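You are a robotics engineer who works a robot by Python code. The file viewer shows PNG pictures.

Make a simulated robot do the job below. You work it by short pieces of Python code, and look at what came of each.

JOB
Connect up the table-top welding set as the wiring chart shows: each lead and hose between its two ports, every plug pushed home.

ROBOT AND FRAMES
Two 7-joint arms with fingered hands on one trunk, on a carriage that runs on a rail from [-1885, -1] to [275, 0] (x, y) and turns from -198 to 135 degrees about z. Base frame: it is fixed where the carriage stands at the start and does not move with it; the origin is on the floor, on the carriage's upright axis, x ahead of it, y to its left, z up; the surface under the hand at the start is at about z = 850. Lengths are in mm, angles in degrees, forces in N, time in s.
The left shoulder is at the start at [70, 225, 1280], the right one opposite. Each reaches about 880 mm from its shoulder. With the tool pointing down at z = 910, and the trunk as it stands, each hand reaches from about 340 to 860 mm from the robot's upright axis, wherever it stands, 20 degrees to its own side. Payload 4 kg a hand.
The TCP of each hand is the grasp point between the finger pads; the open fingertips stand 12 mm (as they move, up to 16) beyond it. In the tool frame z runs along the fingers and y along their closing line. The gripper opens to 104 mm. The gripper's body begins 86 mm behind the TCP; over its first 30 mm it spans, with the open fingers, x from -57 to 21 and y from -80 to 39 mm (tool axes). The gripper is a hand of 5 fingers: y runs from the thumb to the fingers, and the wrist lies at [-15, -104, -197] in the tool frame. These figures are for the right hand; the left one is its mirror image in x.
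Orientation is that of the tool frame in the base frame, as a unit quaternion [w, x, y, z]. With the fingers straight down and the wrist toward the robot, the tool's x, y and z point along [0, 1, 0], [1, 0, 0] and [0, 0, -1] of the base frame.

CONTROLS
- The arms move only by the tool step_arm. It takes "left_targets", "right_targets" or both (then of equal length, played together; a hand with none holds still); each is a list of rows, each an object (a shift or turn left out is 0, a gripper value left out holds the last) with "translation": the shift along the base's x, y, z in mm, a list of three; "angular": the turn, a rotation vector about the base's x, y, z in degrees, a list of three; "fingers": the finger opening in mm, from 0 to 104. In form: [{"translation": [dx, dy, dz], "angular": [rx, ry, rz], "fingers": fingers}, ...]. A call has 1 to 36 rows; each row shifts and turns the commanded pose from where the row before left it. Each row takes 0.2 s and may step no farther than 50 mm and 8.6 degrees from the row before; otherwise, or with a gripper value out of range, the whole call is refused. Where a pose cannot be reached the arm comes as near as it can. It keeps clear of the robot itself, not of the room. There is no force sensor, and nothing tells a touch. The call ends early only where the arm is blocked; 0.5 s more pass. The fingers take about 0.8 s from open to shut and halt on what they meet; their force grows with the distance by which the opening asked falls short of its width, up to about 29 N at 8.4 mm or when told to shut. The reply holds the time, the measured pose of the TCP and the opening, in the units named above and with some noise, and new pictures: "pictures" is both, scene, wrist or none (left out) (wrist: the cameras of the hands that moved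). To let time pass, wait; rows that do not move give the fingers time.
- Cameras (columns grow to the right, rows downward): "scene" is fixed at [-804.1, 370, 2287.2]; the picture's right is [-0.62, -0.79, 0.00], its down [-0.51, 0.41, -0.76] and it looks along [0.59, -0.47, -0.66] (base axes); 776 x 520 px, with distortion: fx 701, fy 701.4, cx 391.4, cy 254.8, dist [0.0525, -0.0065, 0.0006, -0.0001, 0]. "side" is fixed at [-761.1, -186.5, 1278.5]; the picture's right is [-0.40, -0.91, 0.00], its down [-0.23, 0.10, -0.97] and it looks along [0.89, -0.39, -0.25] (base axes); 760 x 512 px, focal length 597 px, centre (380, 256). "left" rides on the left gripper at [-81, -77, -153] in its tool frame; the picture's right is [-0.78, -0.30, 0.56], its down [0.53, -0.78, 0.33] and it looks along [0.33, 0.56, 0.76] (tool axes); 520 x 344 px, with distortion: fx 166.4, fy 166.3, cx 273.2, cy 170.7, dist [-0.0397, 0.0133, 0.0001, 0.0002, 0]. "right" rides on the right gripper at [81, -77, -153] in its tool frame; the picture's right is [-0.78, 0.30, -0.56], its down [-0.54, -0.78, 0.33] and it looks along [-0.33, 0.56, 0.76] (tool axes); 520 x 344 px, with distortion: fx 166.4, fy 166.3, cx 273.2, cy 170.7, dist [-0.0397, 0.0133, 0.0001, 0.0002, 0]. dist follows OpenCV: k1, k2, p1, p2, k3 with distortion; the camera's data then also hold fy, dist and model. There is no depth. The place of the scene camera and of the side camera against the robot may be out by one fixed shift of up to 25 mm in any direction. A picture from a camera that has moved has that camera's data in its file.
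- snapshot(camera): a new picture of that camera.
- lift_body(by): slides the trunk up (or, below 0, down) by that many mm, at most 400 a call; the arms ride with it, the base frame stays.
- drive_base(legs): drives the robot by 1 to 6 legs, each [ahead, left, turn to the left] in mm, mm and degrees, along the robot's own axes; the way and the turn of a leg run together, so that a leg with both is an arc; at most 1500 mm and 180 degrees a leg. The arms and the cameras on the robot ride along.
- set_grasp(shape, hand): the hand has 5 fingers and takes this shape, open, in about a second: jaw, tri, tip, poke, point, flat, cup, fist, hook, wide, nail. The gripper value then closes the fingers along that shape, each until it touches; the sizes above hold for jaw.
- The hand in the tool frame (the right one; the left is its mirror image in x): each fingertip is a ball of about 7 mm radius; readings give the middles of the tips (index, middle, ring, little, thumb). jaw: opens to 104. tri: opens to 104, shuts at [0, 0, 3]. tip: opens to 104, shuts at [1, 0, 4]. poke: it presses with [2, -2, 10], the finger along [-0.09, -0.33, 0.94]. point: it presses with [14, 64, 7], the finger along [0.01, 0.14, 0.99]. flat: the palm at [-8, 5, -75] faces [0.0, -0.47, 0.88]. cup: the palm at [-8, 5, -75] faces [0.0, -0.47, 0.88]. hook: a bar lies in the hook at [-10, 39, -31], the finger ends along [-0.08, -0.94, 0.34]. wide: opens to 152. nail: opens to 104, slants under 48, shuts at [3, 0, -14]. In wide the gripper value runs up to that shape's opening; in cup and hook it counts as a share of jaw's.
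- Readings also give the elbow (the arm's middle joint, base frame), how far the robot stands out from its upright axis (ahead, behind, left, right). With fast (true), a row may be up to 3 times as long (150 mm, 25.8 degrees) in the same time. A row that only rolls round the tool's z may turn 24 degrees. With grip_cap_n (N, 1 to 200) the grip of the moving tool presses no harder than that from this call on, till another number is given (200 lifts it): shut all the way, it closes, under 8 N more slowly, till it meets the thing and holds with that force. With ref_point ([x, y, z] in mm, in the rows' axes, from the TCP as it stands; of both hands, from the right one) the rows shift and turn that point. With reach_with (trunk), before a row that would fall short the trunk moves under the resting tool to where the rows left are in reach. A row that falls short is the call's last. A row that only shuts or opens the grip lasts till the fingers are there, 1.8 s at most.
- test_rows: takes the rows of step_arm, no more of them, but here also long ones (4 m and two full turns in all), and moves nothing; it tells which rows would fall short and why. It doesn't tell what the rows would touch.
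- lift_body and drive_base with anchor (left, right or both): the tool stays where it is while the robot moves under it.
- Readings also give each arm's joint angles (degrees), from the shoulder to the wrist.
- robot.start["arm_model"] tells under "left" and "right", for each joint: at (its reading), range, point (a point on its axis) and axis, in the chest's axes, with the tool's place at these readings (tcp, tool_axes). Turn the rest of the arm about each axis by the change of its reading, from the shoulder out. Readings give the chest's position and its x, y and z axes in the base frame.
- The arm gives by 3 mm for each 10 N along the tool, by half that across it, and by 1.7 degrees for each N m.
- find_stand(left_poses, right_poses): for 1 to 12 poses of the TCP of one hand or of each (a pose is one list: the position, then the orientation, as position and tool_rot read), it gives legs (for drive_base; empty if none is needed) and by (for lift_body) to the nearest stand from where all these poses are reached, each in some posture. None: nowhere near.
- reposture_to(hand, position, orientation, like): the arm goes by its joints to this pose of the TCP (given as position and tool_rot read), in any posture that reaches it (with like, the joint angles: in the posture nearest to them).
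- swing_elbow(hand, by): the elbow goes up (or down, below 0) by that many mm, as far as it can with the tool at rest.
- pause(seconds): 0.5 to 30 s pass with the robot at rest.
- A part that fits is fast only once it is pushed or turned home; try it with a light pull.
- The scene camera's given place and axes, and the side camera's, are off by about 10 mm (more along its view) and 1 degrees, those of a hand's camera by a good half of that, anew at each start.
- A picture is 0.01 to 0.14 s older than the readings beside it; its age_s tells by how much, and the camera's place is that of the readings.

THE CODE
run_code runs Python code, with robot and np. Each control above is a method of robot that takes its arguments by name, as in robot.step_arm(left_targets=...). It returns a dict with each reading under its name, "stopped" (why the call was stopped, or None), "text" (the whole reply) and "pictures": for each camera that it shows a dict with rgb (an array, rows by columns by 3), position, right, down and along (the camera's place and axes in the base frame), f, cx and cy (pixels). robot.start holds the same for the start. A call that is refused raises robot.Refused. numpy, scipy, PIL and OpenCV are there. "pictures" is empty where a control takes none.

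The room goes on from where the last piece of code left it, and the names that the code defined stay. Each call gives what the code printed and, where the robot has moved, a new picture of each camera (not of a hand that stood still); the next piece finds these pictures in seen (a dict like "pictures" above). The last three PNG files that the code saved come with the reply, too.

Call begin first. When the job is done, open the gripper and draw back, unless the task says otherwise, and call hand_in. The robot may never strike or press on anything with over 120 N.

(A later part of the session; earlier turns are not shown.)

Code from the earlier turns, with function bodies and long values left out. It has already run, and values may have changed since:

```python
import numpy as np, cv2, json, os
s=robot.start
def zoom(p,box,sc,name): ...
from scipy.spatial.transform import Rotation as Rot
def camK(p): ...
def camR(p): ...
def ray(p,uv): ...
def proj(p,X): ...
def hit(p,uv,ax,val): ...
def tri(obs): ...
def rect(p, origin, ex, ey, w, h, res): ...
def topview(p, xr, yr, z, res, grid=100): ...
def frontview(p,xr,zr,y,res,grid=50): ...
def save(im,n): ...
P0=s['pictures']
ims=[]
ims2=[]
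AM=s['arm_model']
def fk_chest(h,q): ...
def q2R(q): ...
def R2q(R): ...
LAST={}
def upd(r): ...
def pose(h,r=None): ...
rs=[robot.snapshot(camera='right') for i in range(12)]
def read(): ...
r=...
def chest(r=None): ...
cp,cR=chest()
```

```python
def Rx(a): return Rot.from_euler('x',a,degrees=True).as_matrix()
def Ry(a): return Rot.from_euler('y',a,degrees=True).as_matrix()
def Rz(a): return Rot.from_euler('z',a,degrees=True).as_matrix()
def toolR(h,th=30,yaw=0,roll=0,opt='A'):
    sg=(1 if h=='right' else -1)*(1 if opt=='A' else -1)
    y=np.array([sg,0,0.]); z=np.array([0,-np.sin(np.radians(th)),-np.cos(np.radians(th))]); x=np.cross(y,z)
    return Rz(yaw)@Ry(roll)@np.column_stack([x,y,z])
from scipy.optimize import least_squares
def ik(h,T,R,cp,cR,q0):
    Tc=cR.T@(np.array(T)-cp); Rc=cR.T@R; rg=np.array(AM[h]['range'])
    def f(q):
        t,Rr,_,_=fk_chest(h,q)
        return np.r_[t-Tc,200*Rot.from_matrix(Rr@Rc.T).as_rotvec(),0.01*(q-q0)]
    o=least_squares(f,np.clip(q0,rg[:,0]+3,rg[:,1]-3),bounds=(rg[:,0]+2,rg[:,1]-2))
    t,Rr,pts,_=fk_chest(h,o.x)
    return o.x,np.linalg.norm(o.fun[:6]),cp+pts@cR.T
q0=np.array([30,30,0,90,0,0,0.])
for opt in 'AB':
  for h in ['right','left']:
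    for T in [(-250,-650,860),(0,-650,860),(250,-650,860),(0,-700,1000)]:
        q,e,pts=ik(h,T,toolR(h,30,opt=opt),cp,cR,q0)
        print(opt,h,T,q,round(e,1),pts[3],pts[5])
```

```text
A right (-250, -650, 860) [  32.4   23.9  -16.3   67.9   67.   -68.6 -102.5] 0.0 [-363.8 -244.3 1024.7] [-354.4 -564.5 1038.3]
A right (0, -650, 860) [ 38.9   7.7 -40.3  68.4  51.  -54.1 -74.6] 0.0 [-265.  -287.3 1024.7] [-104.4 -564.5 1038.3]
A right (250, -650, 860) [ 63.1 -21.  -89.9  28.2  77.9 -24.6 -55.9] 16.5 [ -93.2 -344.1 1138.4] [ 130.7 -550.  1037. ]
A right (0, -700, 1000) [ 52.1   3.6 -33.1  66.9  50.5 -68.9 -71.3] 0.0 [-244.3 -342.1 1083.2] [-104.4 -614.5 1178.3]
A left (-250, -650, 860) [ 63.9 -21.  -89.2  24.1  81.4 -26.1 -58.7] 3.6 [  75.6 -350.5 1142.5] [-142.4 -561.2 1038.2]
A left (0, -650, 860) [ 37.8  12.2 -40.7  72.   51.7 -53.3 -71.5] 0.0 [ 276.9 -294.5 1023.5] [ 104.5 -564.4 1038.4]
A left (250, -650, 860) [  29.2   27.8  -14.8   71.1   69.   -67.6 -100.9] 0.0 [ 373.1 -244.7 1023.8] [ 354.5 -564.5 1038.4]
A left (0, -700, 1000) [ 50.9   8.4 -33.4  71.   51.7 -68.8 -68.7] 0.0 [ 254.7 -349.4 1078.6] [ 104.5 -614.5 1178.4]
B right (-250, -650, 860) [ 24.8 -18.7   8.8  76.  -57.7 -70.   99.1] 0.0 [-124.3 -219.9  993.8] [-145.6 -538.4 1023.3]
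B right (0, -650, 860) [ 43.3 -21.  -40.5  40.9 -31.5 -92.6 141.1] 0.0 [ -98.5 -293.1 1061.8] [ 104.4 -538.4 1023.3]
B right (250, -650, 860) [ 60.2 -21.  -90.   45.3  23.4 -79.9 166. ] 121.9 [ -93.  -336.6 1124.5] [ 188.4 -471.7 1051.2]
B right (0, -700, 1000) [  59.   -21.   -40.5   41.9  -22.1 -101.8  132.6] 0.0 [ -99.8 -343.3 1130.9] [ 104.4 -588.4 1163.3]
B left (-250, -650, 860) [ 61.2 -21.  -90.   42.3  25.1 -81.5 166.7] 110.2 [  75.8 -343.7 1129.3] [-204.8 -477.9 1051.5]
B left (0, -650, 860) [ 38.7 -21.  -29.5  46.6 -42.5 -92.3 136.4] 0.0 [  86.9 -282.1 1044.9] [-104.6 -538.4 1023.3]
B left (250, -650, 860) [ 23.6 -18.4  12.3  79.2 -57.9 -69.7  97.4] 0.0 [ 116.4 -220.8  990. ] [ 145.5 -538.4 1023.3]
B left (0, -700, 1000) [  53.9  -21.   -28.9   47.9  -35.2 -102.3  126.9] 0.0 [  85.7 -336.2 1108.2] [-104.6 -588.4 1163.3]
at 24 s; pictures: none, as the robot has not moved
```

```python
CMD={h:pose(h) for h in ['left','right']}
def sync(h=None):
    for k in ([h] if h else ['left','right']): CMD[k]=pose(k)
def mkrows(h,way,step=40,ast=7.5,n=None,start=None):
    # way: list of (T,R)
    T0,R0=start or CMD[h]; rows=[]
    for T,R in way:
        T=np.array(T,float); R=R0 if R is None else R
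        rv=np.degrees(Rot.from_matrix(R@R0.T).as_rotvec()); d=T-T0
        k=n or max(1,int(np.ceil(max(np.linalg.norm(d)/step,np.linalg.norm(rv)/ast)-1e-9)))
        rows+=[{'translation':(d/k).tolist(),'angular':(rv/k).tolist()} for _ in range(k)]
        T0,R0=T,R
    return rows,(T0,R0)
def err(h):
    T,R=pose(h); return T-CMD[h][0], np.degrees(Rot.from_matrix(R@CMD[h][1].T).as_rotvec())
def move(right=None,left=None,step=40,ast=7.5,test=True,fr=None,fl=None,quiet=False,**kw):
    tg={h:w for h,w in (('right',right),('left',left)) if w is not None}
    for h in tg:
        if isinstance(tg[h],tuple): tg[h]=[tg[h]]
    nseg=max(len(w) for w in tg.values())
    rows={h:[] for h in tg}; cur={h:CMD[h] for h in tg}
    for i in range(nseg):
        seg={h:(tg[h][i] if i<len(tg[h]) else cur[h]) for h in tg}
        n=max(len(mkrows(h,[seg[h]],step,ast,start=cur[h])[0]) for h in tg)
        for h in tg:
            rr,cur[h]=mkrows(h,[seg[h]],n=n,start=cur[h]); rows[h]+=rr
    for h,f in (('right',fr),('left',fl)):
        if f is not None and h in rows: rows[h][0]['fingers']=f
    N=len(next(iter(rows.values())))
    for a in range(0,N,36):
        args={h+'_targets':rows[h][a:a+36] for h in tg}
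        if test:
            t=robot.test_rows(**args); LAST['test']=t
            if not test_ok(t):
                print('TEST:',t['text']); raise RuntimeError('rows fall short')
        r=upd(robot.step_arm(**args,**kw))
        if r['stopped']:
            print('STOPPED',r['stopped']); 
            for h in tg: print(h,pose(h)[0]); sync(h)
            return r
    for h in tg:
        CMD[h]=cur[h]
        if not quiet: print(h,pose(h)[0],'err',*err(h),'w',LAST[h+'_width'],'q',np.array(LAST[h+'_joint angles']))
    return r
rr,_=mkrows('right',[((-250,-500,1150),toolR('right'))],n=16)
ll,_=mkrows('left',[((250,-500,1150),toolR('left'))],n=16)
t=robot.test_rows(right_targets=rr,left_targets=ll); print(t)
rr,_=mkrows('right',[((-250,-1500,1150),toolR('right'))],n=16)
t=robot.test_rows(right_targets=rr); print(t)
```

```text
{'stopped': None, 'text': 'every row is in reach\nleft fingertips at the last pose, as now bent (base frame): [[192.0, -495.0, 1144.0], [191.0, -511.0, 1152.0], [190.0, -523.0, 1164.0], [193.0, -527.0, 1188.0], [309.0, -500.0, 1148.0]]\nright fingertips at the last pose, as now bent (base frame): [[-234.0, -490.0, 1161.0], [-254.0, -484.0, 1197.0], [-257.0, -494.0, 1211.0], [-258.0, -500.0, 1222.0], [-267.0, -491.0, 1162.0]]', 'every row is in reach': '', 'left fingertips at the last pose, as now bent (base frame)': [[192.0, -495.0, 1144.0], [191.0, -511.0, 1152.0], [190.0, -523.0, 1164.0], [193.0, -527.0, 1188.0], [309.0, -500.0, 1148.0]], 'right fingertips at the last pose, as now bent (base frame)': [[-234.0, -490.0, 1161.0], [-254.0, -484.0, 1197.0], [-257.0, -494.0, 1211.0], [-258.0, -500.0, 1222.0], [-267.0, -491.0, 1162.0]], 'pictures': {}}
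{'stopped': None, 'text': 'right hand would fall short: row 7, 8, 9, 10, 11, 12, 13, 14, 15, 16 (row 7: the arm is stretched; short by 63.0 mm and 5.0 degrees; no clear posture reaches the last pose from here; with reach_with the robot looks for a place from which the rows are in reach)\nright fingertips at the last pose, as now bent (base frame): [[-234.0, -1490.0, 1161.0], [-254.0, -1484.0, 1197.0], [-257.0, -1494.0, 1211.0], [-258.0, -1500.0, 1222.0], [-267.0, -1491.0, 1162.0]]', 'right hand would fall short': 'row 7, 8, 9, 10, 11, 12, 13, 14, 15, 16 (row 7: the arm is stretched; short by 63.0 mm and 5.0 degrees; no clear posture reaches the last pose from here; with reach_with the robot looks for a place from which the rows are in reach)', 'right fingertips at the last pose, as now bent (base frame)': [[-234.0, -1490.0, 1161.0], [-254.0, -1484.0, 1197.0], [-257.0, -1494.0, 1211.0], [-258.0, -1500.0, 1222.0], [-267.0, -1491.0, 1162.0]], 'pictures': {}}
at 24 s; pictures: scene, side
```

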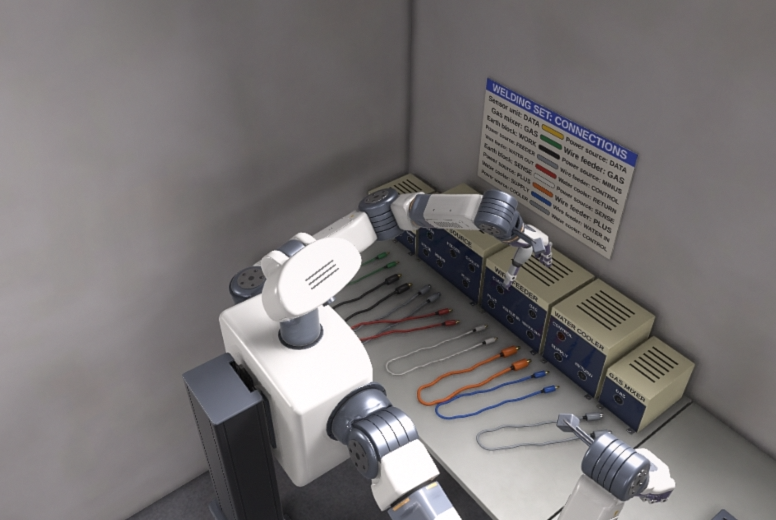

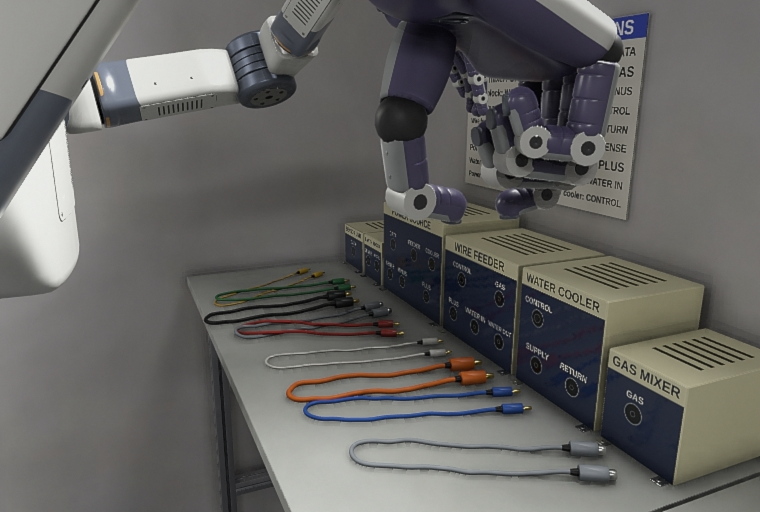

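```python
def test_ok(t): return 'fall short' not in t['text']
upd(robot.set_grasp(shape='tip',hand='left')); upd(robot.set_grasp(shape='tip',hand='right'))
r=move(right=((-250,-520,1130),toolR('right')),left=((250,-520,1130),toolR('left')),fr=40,fl=40)
print(r['text'])
```

```text
right [-248.5 -518.  1129.7] err [ 1.5  2.  -0.3] [ 0.  -0.1  0.2] w 37.6 q [-42.4 116.4  36.3 114.5 130.4 -32.1 -79.5]
left [ 249.7 -519.8 1131.5] err [-0.3  0.2  1.5] [ 0.   0.1 -0.2] w 39.0 q [ 65.4  75.1 -57.1 116.1 102.5 -56.3 -62.8]
t: 29.5
left_position: [249.7, -519.8, 1131.5]
left_tool_rot: [-0.184, -0.682, 0.684, -0.182]
left_width: 39.0
left_shape: tip
left_fingertips: [[0.0, 26.9, 4.3], [8.1, -4.6, -47.2], [25.5, -6.9, -55.3], [35.9, -8.9, -62.4], [-0.1, -28.4, 3.1]]
left_joint angles: [65.4, 75.1, -57.1, 116.1, 102.5, -56.3, -62.8]
left_elbow: [546.4, -185.1, 1248.8]
right_position: [-248.5, -518.0, 1129.7]
right_tool_rot: [0.184, 0.682, 0.684, -0.182]
right_width: 37.6
right_shape: tip
right_fingertips: [[0.2, 27.3, 3.8], [-8.4, -4.2, -47.2], [-25.2, -6.0, -55.1], [-37.0, -7.9, -62.4], [-0.2, -27.8, 3.1]]
right_joint angles: [-42.4, 116.4, 36.3, 114.5, 130.4, -32.1, -79.5]
right_elbow: [-529.7, -176.7, 1389.2]
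left joints allow a turn about the tool's z of: [160.0, -140.0]
right joints allow a turn about the tool's z of: [70.0, -160.0]
trunk travel left (down, up): [-775.0, 165.0]
robot x, y, heading: [1.5, -3.8, -91.3]
stands out: [553.0, 228.0, 622.0, 2108.0]
chest position: [-0.7, 1.4, 1281.5]
chest axes: [[-0.0264, -0.9997, 0.0002], [0.9997, -0.0264, 0.0003], [-0.0003, 0.0002, 1.0]]
at 30 s; pictures: scene, right, left, side
```

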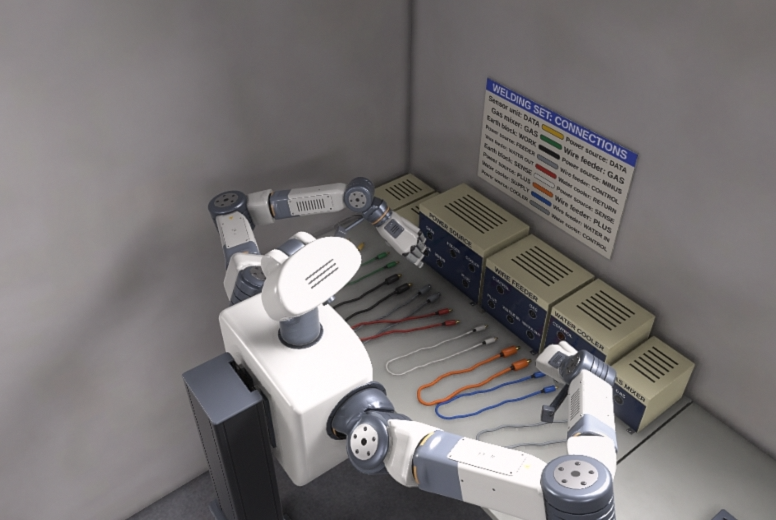

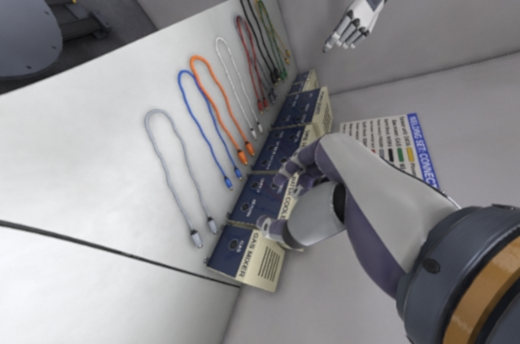

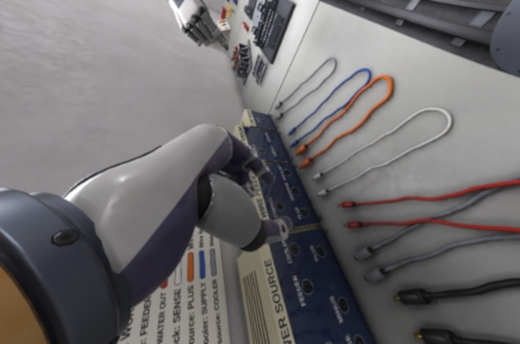

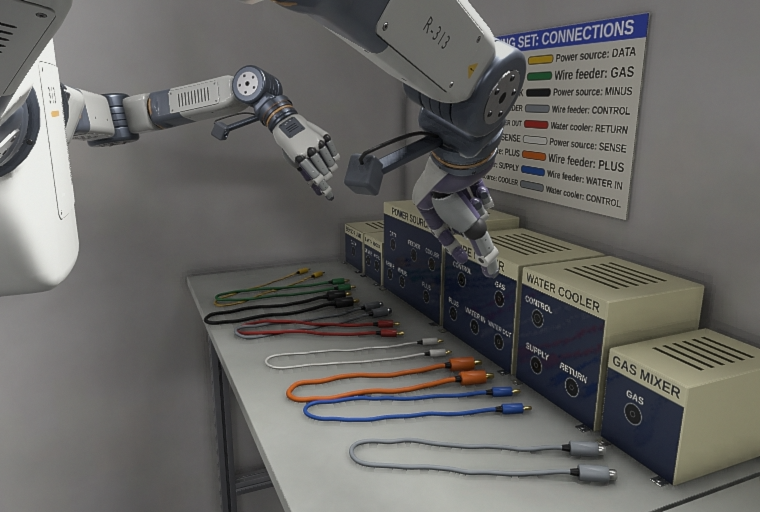

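```python
VIEWS=[]
def snap(c):
    p=robot.snapshot(camera=c)['pictures'][c]; p=dict(p); p['cam']=c
    if c in('left','right'): p['T'],p['R']=pose(c)
    return p
def settle(t=0.5): return upd(robot.pause(seconds=t))
plan=[((-300,-620,1000),(30,0,0),(450,-620,1000),(30,0,0)),
      ((-330,-630,960),(40,-30,0),(440,-630,960),(40,30,0)),
      ((-220,-640,960),(20,-35,0),(330,-640,960),(20,35,0)),
      ((-200,-630,1040),(45,-15,-15),(300,-630,1040),(45,15,15)),
      ((-150,-630,970),(10,10,15),(260,-630,970),(10,-10,-15)),
      ((-100,-640,980),(35,-25,10),(200,-640,980),(35,25,-10)),
      ((-160,-600,1060),(55,-30,0),(260,-600,1060),(55,30,0)),
      ((-250,-560,980),(0,-30,0),(350,-560,980),(0,30,0)),
      ((-280,-560,1050),(25,25,-10),(380,-560,1050),(25,-25,10)),
     ]
for a,b,c,d in plan:
    try:
        move(right=(a,toolR('right',*b)),left=(c,toolR('left',*d)),quiet=True)
    except RuntimeError as e:
        print('skip',a); continue
    settle(); print(err('right')[0],err('left')[0],LAST['left_elbow'],LAST['right_elbow'])
    VIEWS+= [snap('right'),snap('left')]
def sheet(ps,nc=3):
    ims=[p['rgb'] if isinstance(p,dict) else p for p in ps]
    while len(ims)%nc: ims.append(np.zeros_like(ims[0]))
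    return np.vstack([np.hstack(ims[i:i+nc]) for i in range(0,len(ims),nc)])
save(sheet(VIEWS[0::2]),'a.png');save(sheet(VIEWS[1::2]),'b.png')
```

```text
TEST: right hand would fall short: row 7 (row 7: joint 1, 5 at its end (1 is at the shoulder); short by 14.0 mm and 0.0 degrees; another posture of the arm reaches the last pose; with reach_with the robot looks for a place from which the rows are in reach)
left fingertips at the last pose, as now bent (base frame): [[423.0, -622.0, 996.0], [454.0, -604.0, 1045.0], [457.0, -614.0, 1060.0], [459.0, -620.0, 1072.0], [478.0, -621.0, 997.0]]
right fingertips at the last pose, as now bent (base frame): [[-272.0, -622.0, 996.0], [-303.0, -604.0, 1045.0], [-306.0, -614.0, 1060.0], [-307.0, -621.0, 1072.0], [-327.0, -621.0, 997.0]]
skip (-300, -620, 1000)
[ 0.9  0.9 -0.7] [0.1 0.9 1.5] [540.8, -177.1, 1209.7] [-432.1, -314.7, 1387.1]
TEST: right hand would fall short: row 3 (row 3: joint 1, 2, 5 at its end (1 is at the shoulder); short by 40.0 mm and 7.0 degrees; another posture of the arm reaches the last pose; with reach_with the robot looks for a place from which the rows are in reach)
left fingertips at the last pose, as now bent (base frame): [[308.0, -656.0, 956.0], [328.0, -631.0, 1007.0], [338.0, -639.0, 1020.0], [344.0, -645.0, 1030.0], [353.0, -624.0, 957.0]]
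right fingertips at the last pose, as now bent (base frame): [[-197.0, -656.0, 956.0], [-218.0, -631.0, 1007.0], [-227.0, -639.0, 1020.0], [-233.0, -646.0, 1031.0], [-242.0, -624.0, 957.0]]
skip (-220, -640, 960)
[-2.   1.3  0.5] [-0.8  0.7 -0.2] [537.5, -182.4, 1207.6] [-458.4, -294.9, 1378.7]
TEST: right hand would fall short: row 3, 5, 6, 7 (row 3: joint 2 at its end (1 is at the shoulder); short by 4.0 mm and 2.0 degrees; another posture of the arm reaches the last pose; with reach_with the robot looks for a place from which the rows are in reach)
left fingertips at the last pose, as now bent (base frame): [[235.0, -626.0, 959.0], [251.0, -629.0, 1017.0], [249.0, -643.0, 1028.0], [247.0, -652.0, 1037.0], [287.0, -635.0, 974.0]]
right fingertips at the last pose, as now bent (base frame): [[-124.0, -626.0, 959.0], [-141.0, -629.0, 1017.0], [-139.0, -643.0, 1028.0], [-135.0, -653.0, 1037.0], [-177.0, -635.0, 974.0]]
skip (-150, -630, 970)
TEST: right hand would fall short: row 2, 3, 4 (row 2: joint 1, 2, 5 at its end (1 is at the shoulder); short by 14.0 mm and 4.0 degrees; another posture of the arm reaches the last pose; with reach_with the robot looks for a place from which the rows are in reach)
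left fingertips at the last pose, as now bent (base frame): [[177.0, -653.0, 972.0], [188.0, -623.0, 1024.0], [192.0, -631.0, 1040.0], [194.0, -636.0, 1052.0], [226.0, -629.0, 982.0]]
right fingertips at the last pose, as now bent (base frame): [[-76.0, -653.0, 972.0], [-88.0, -623.0, 1024.0], [-91.0, -631.0, 1040.0], [-93.0, -637.0, 1052.0], [-125.0, -630.0, 982.0]]
skip (-100, -640, 980)
TEST: right hand would fall short: row 3, 4 (row 3: joint 2, 5 at its end (1 is at the shoulder); short by 13.0 mm and 6.0 degrees; another posture of the arm reaches the last pose; with reach_with the robot looks for a place from which the rows are in reach)
left fingertips at the last pose, as now bent (base frame): [[238.0, -616.0, 1058.0], [246.0, -569.0, 1094.0], [250.0, -569.0, 1112.0], [252.0, -569.0, 1125.0], [285.0, -588.0, 1058.0]]
right fingertips at the last pose, as now bent (base frame): [[-137.0, -616.0, 1058.0], [-146.0, -569.0, 1094.0], [-150.0, -570.0, 1112.0], [-151.0, -570.0, 1126.0], [-185.0, -588.0, 1058.0]]
skip (-160, -600, 1060)
[ 0.3  0.  -0.7] [-0.5 -0.2 -1.7] [526.2, -207.9, 1216.2] [-472.8, -285.2, 1358.0]
TEST: right hand would fall short: row 5, 6, 7, 8 (row 5: joint 1, 5 at its end (1 is at the shoulder); short by 8.0 mm and 7.0 degrees; another posture of the arm reaches the last pose; with reach_with the robot looks for a place from which the rows are in reach)
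left fingertips at the last pose, as now bent (base frame): [[354.0, -549.0, 1051.0], [395.0, -554.0, 1095.0], [396.0, -566.0, 1108.0], [396.0, -574.0, 1119.0], [404.0, -572.0, 1043.0]]
right fingertips at the last pose, as now bent (base frame): [[-254.0, -550.0, 1051.0], [-295.0, -554.0, 1095.0], [-295.0, -567.0, 1108.0], [-295.0, -575.0, 1119.0], [-303.0, -572.0, 1043.0]]
skip (-280, -560, 1050)
at 37 s; pictures: scene, right, left, side, a.png, b.png
```

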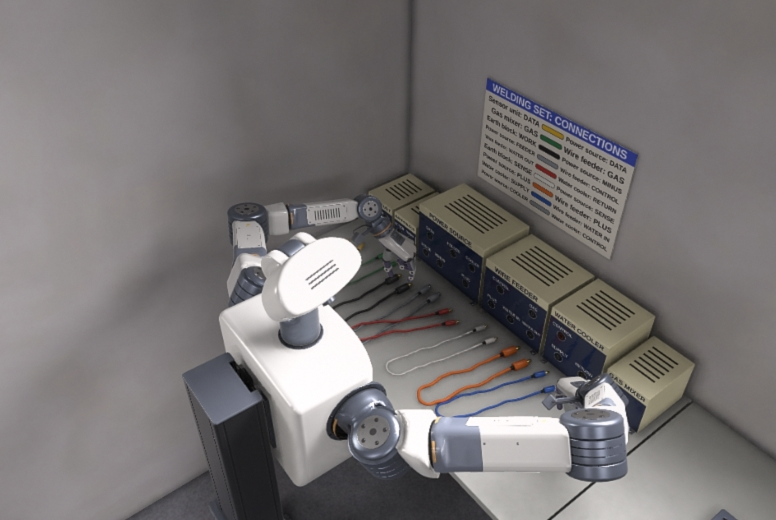

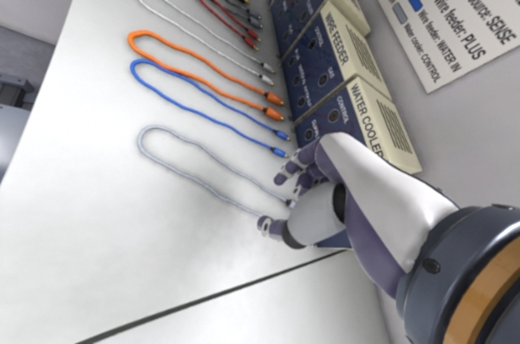

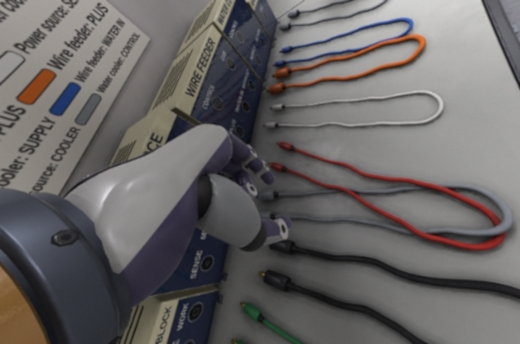

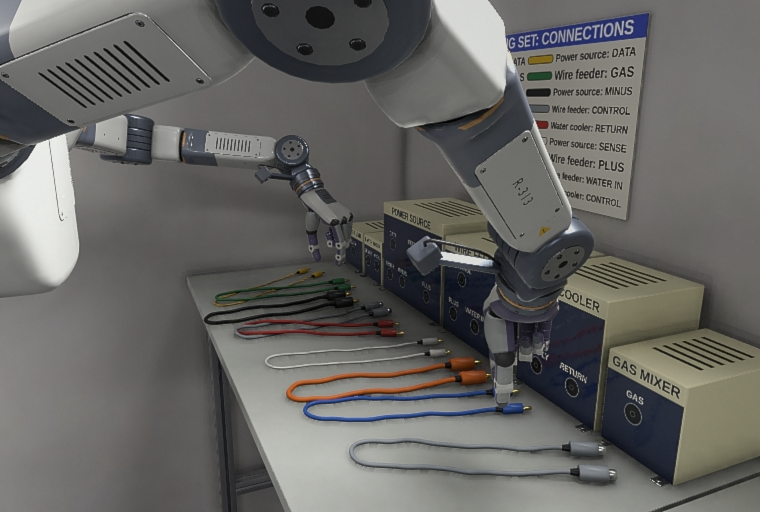

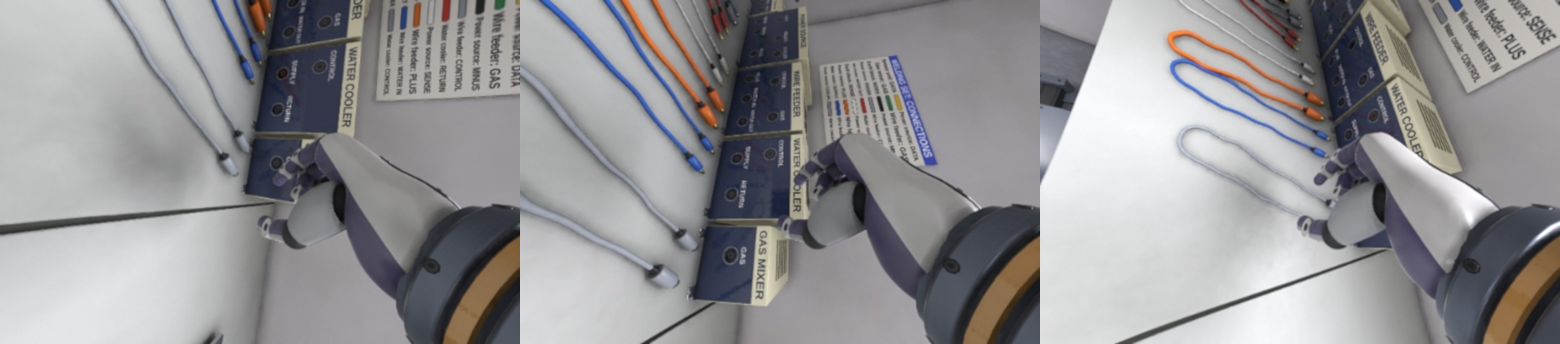

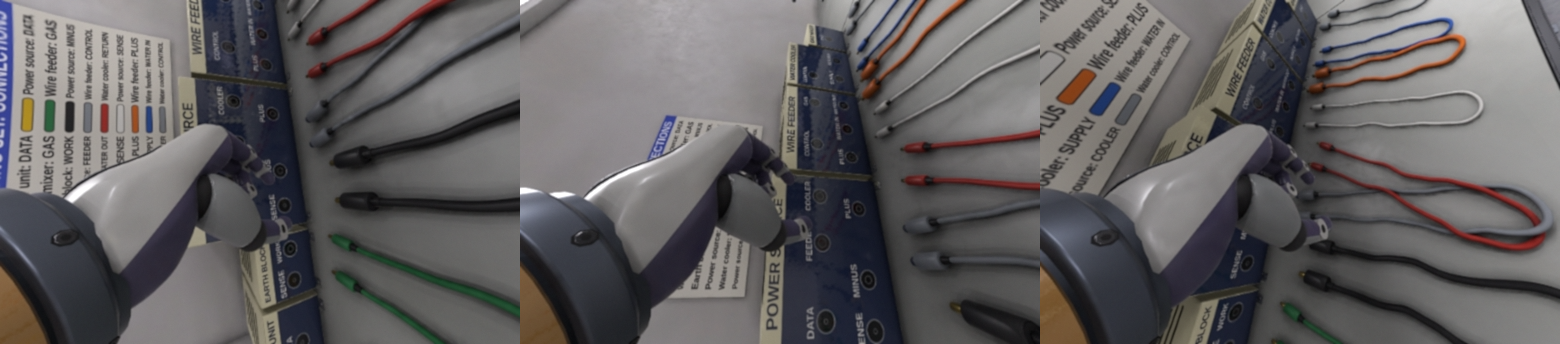

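```python
move(right=((-280,-540,1080),toolR('right',15,-20)))
r=upd(robot.swing_elbow(hand='right',by=-250)); print(r['stopped'],r['right_joint angles'],r['right_elbow'],r['right_position'], r['left_joint angles'])
```

```text
right [-280.4 -539.8 1077.5] err [-0.4  0.2 -2.5] [-0.1 -0.2  0.2] w 37.6 q [-45.  125.5  27.8 106.1 137.2 -27.5 -64.5]
None [-64.1, 114.8, 56.1, 106.0, 113.4, -40.0, -48.6] [-534.0, -202.3, 1337.3] [-280.9, -539.6, 1077.4] [59.0, 68.0, -66.0, 86.3, 107.7, -58.3, -51.6]
at 40 s; pictures: scene, right, side
```

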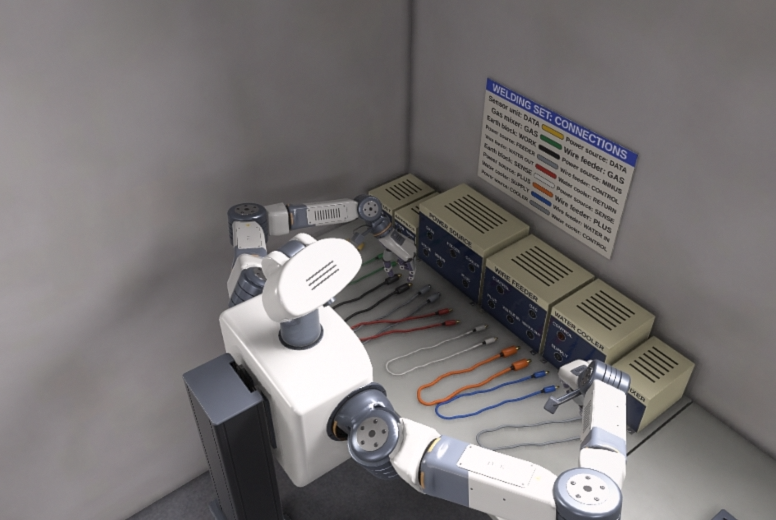

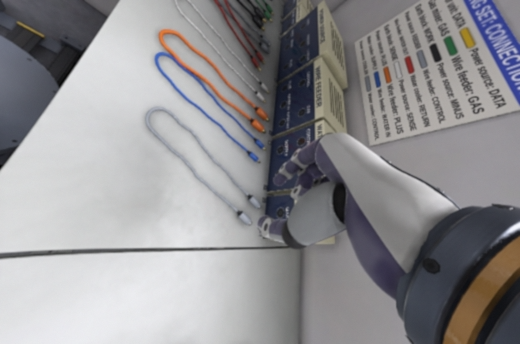

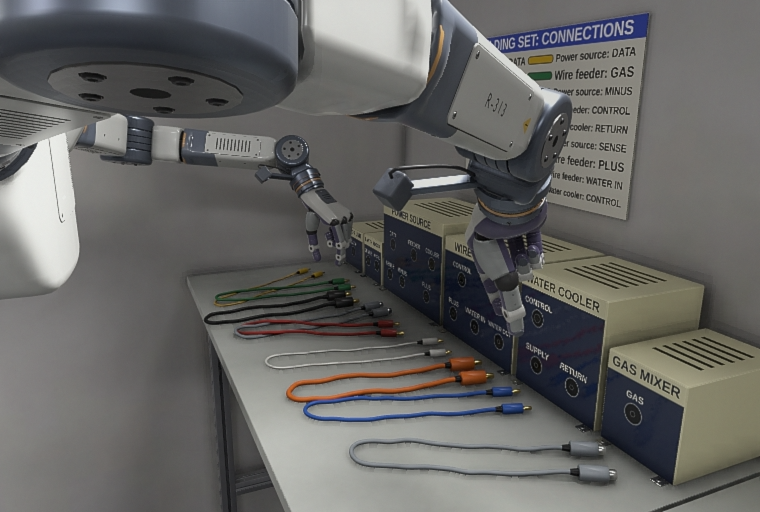

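```python
move(right=((-280,-500,1200),toolR('right',15,-20)))
cp,cR=chest()
Tt=np.array((-280,-500,1200.));Rt=toolR('right',25,-10)
q1,e,pts=ik('right',Tt,Rt,cp,cR,np.array([55,55,-45,105,90,-60,-70.])); print(q1,e,pts[3])
qa=np.array(LAST['right_joint angles'])
for a in np.linspace(0,1,9):
    t,R,pts,_=fk_chest('right',qa+(q1-qa)*a); print(cp+cR@t,cp+cR@pts[3],cp+cR@pts[5])
```

```text
right [-280.2 -500.  1198. ] err [-0.2  0.  -2. ] [-0.1 -0.2  0.2] w 37.6 q [-39.6 112.5  49.2 111.3 121.1 -52.4 -43.8]
[ 64.2  68.3 -39.5 114.7  99.1 -74.5 -46.4] 0.0011611474097869313 [-542.5 -187.4 1235.7]
[-280.8 -499.7 1198.8] [-538.8 -159.  1384.4] [-367.2 -429.7 1392.9]
[-333.6 -489.7 1207.4] [-551.  -120.6 1374. ] [-408.1 -406.3 1401.1]
[-370.7 -477.5 1208. ] [-560.1  -91.9 1351.8] [-440.3 -385.4 1399.6]
[-390.2 -468.4 1202. ] [-565.9  -76.1 1322.1] [-461.2 -371.3 1390.5]
[-392.2 -465.6 1193. ] [-568.2  -74.9 1290. ] [-469.1 -366.7 1378.3]
[-378.4 -469.7 1185.6] [-567.1  -88.2 1260.8] [-463.1 -371.9 1368. ]
[-352.1 -478.9 1183.4] [-562.3 -113.9 1239.6] [-443.7 -384.4 1364.3]
[-317.7 -490.  1188.3] [-554.1 -148.6 1230.4] [-412.1 -399.9 1369.9]
[-280. -500. 1200.] [-542.5 -187.4 1235.7] [-370.7 -413.2 1385.1]
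at 41 s; pictures: scene, right, side
```

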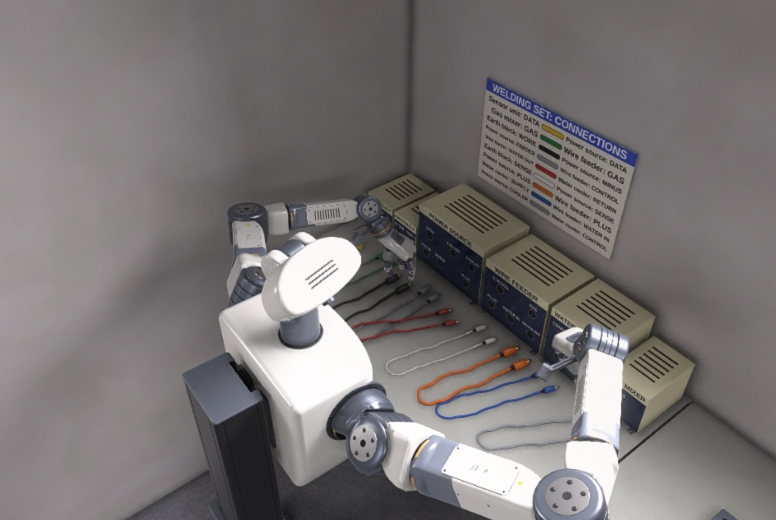

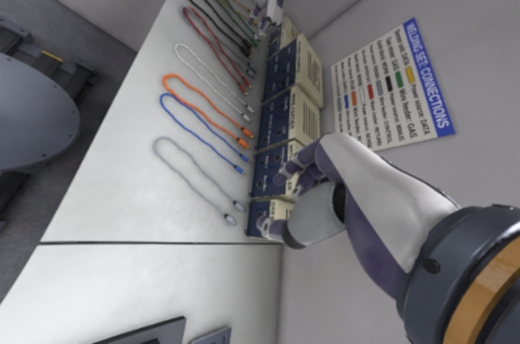

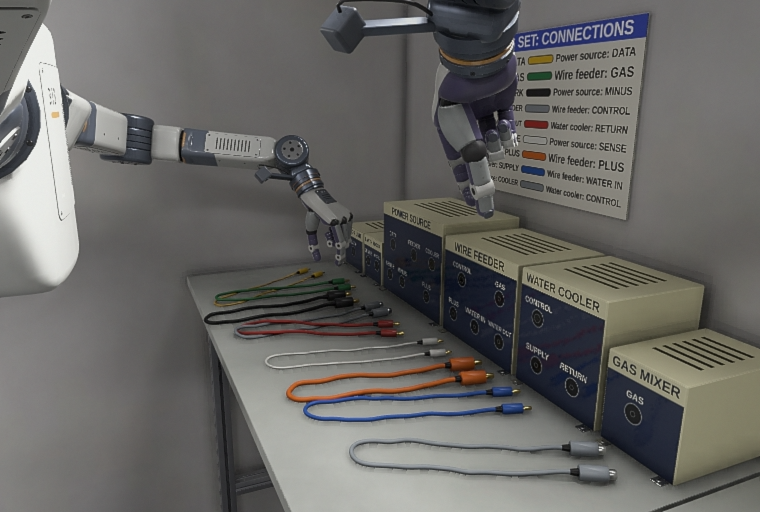

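```python
r=upd(robot.reposture_to(hand='right',position=Tt.tolist(),orientation=R2q(Rt),like=q1.tolist())); print(r['stopped'],r['right_joint angles'],r['right_position'])
CMD['right']=(Tt,Rt)
plan2=[((-250,-580,1050),(30,-10,0),(350,-580,1030),(30,10,0))]+[plan[i] for i in (0,2,4,5,6,8)]+[((-30,-640,970),(35,-30,0),(480,-650,950),(35,35,0)),((30,-650,960),(35,-20,0),(520,-640,950),(45,40,0))]
for a,b,c,d in plan2:
    try:
        move(right=(a,toolR('right',*b)),left=(c,toolR('left',*d)),quiet=True)
    except RuntimeError as e:
        print('skip',a); continue
    settle(); print(err('right')[0],err('left')[0],LAST['left_elbow'],LAST['right_elbow'])
    VIEWS+= [snap('right'),snap('left')]
save(sheet(VIEWS[6::2]),'a.png');save(sheet(VIEWS[7::2]),'b.png')
```

```text
None [62.8, 67.5, -37.5, 114.2, 98.7, -75.9, -46.6] [-279.2, -500.2, 1199.9]
[-1.  -0.2  0.3] [-2.4  0.3 -2.4] [543.9, -177.2, 1232.4] [-508.3, -213.2, 1162.8]
[-0.7 -0.1 -0.9] [-0.5  0.7 -2.1] [524.1, -216.1, 1202.2] [-494.5, -226.9, 1147.8]
[-0.5  1.3 -1.1] [ 0.2 -0.6 -0.6] [506.3, -245.3, 1197.9] [-447.7, -265.6, 1121.9]
[-0.8  0.2 -0.6] [-0.9  0.6  0.4] [440.5, -326.1, 1203.7] [-370.1, -347.7, 1156.7]
[-0.5  0.1  0.9] [-0.9 -0.5 -0.4] [460.1, -305.6, 1190.5] [-376.6, -326.0, 1122.8]
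[ 0.3 -0.8  0.3] [-0.5 -1.1  1.2] [525.9, -215.2, 1201.9] [-451.8, -267.1, 1123.2]
[-0.1 -0.8 -0.1] [-1.3 -0.6 -1.5] [521.5, -235.6, 1236.0] [-504.6, -245.9, 1196.6]
[-0.7 -2.  -1.5] [-1.  -1.3 -1.1] [532.9, -206.2, 1226.3] [-347.0, -346.2, 1130.1]
[ 1.8 -0.9 -1.5] [-0.9  0.1 -1.4] [541.6, -184.2, 1231.4] [-309.3, -357.0, 1128.5]
at 67 s; pictures: scene, right, left, side, a.png, b.png
```

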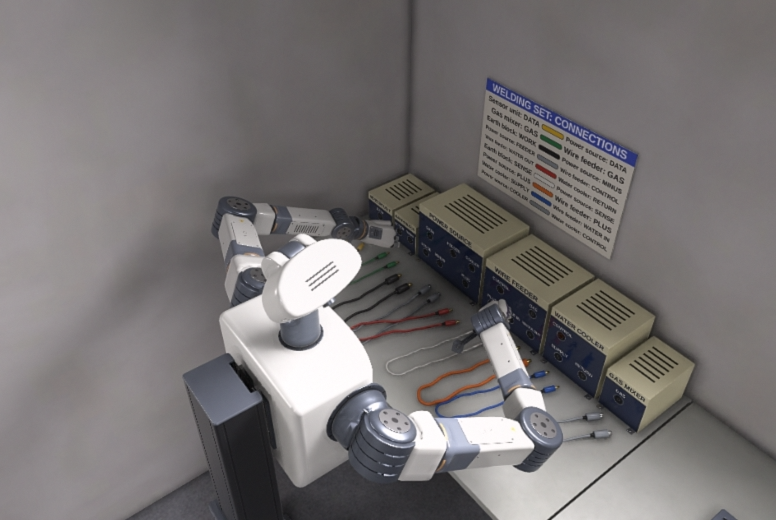

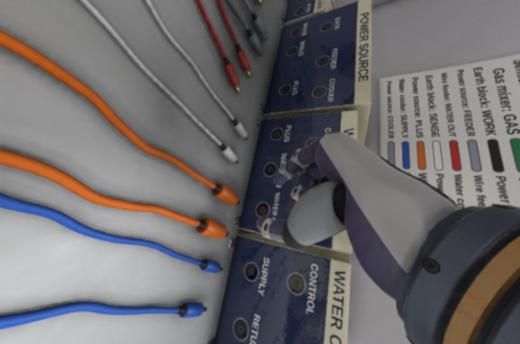

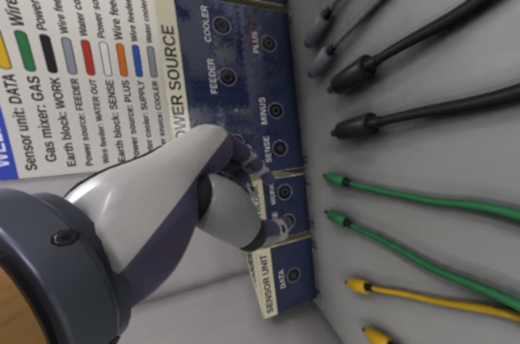

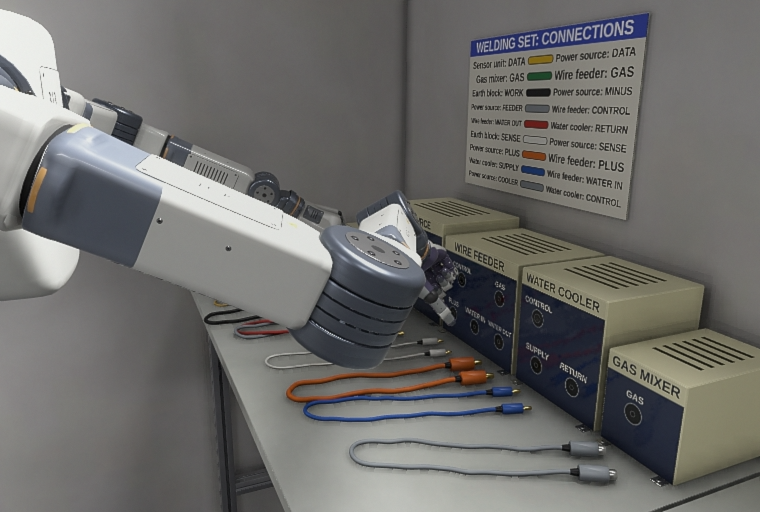

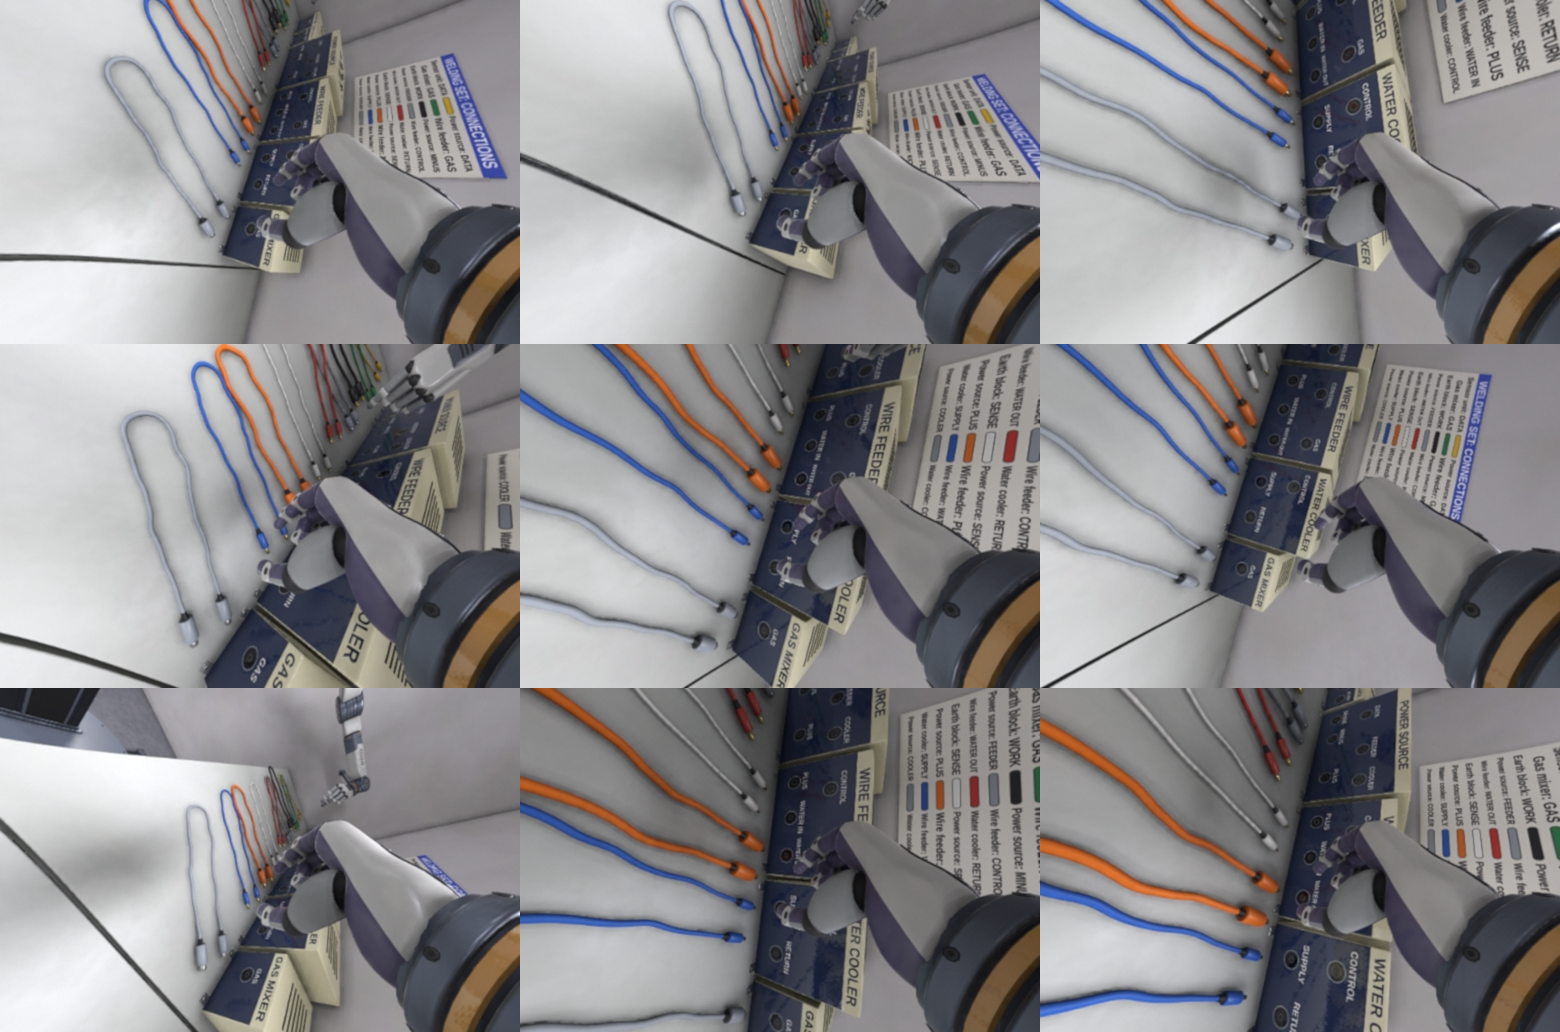

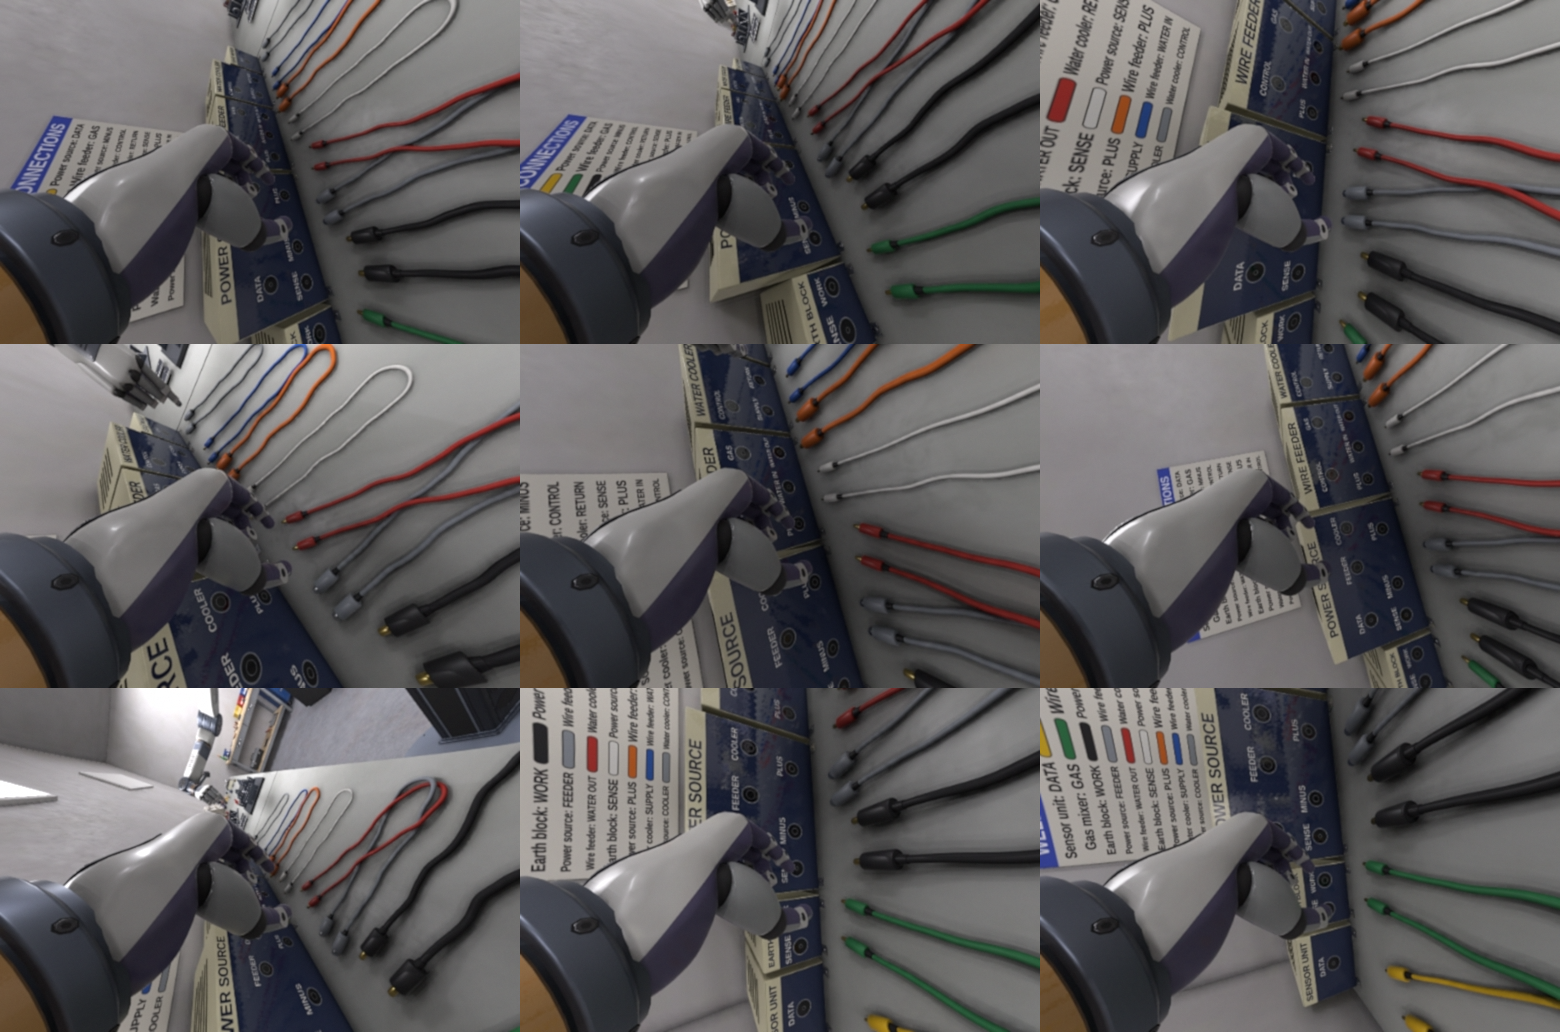

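```python
def gam(im,g=0.6): return (255*(im/255.)**g).astype(np.uint8)
ids=[0,16,22,3,17,23]
save(np.vstack([gam(frontview(VIEWS[i],(-420,800),(830,1090),-735,0.9)) for i in ids[:3]]+[gam(frontview(P0['side'],(-420,800),(830,1090),-735,0.9))]),'a.png')
save(np.vstack([gam(frontview(VIEWS[i],(-420,800),(830,1090),-735,0.9)) for i in ids[3:]]+[gam(frontview(VIEWS[15],(-420,800),(830,1090),-735,0.9))]),'b.png')
```

```text
at 67 s; pictures: a.png, b.png
```

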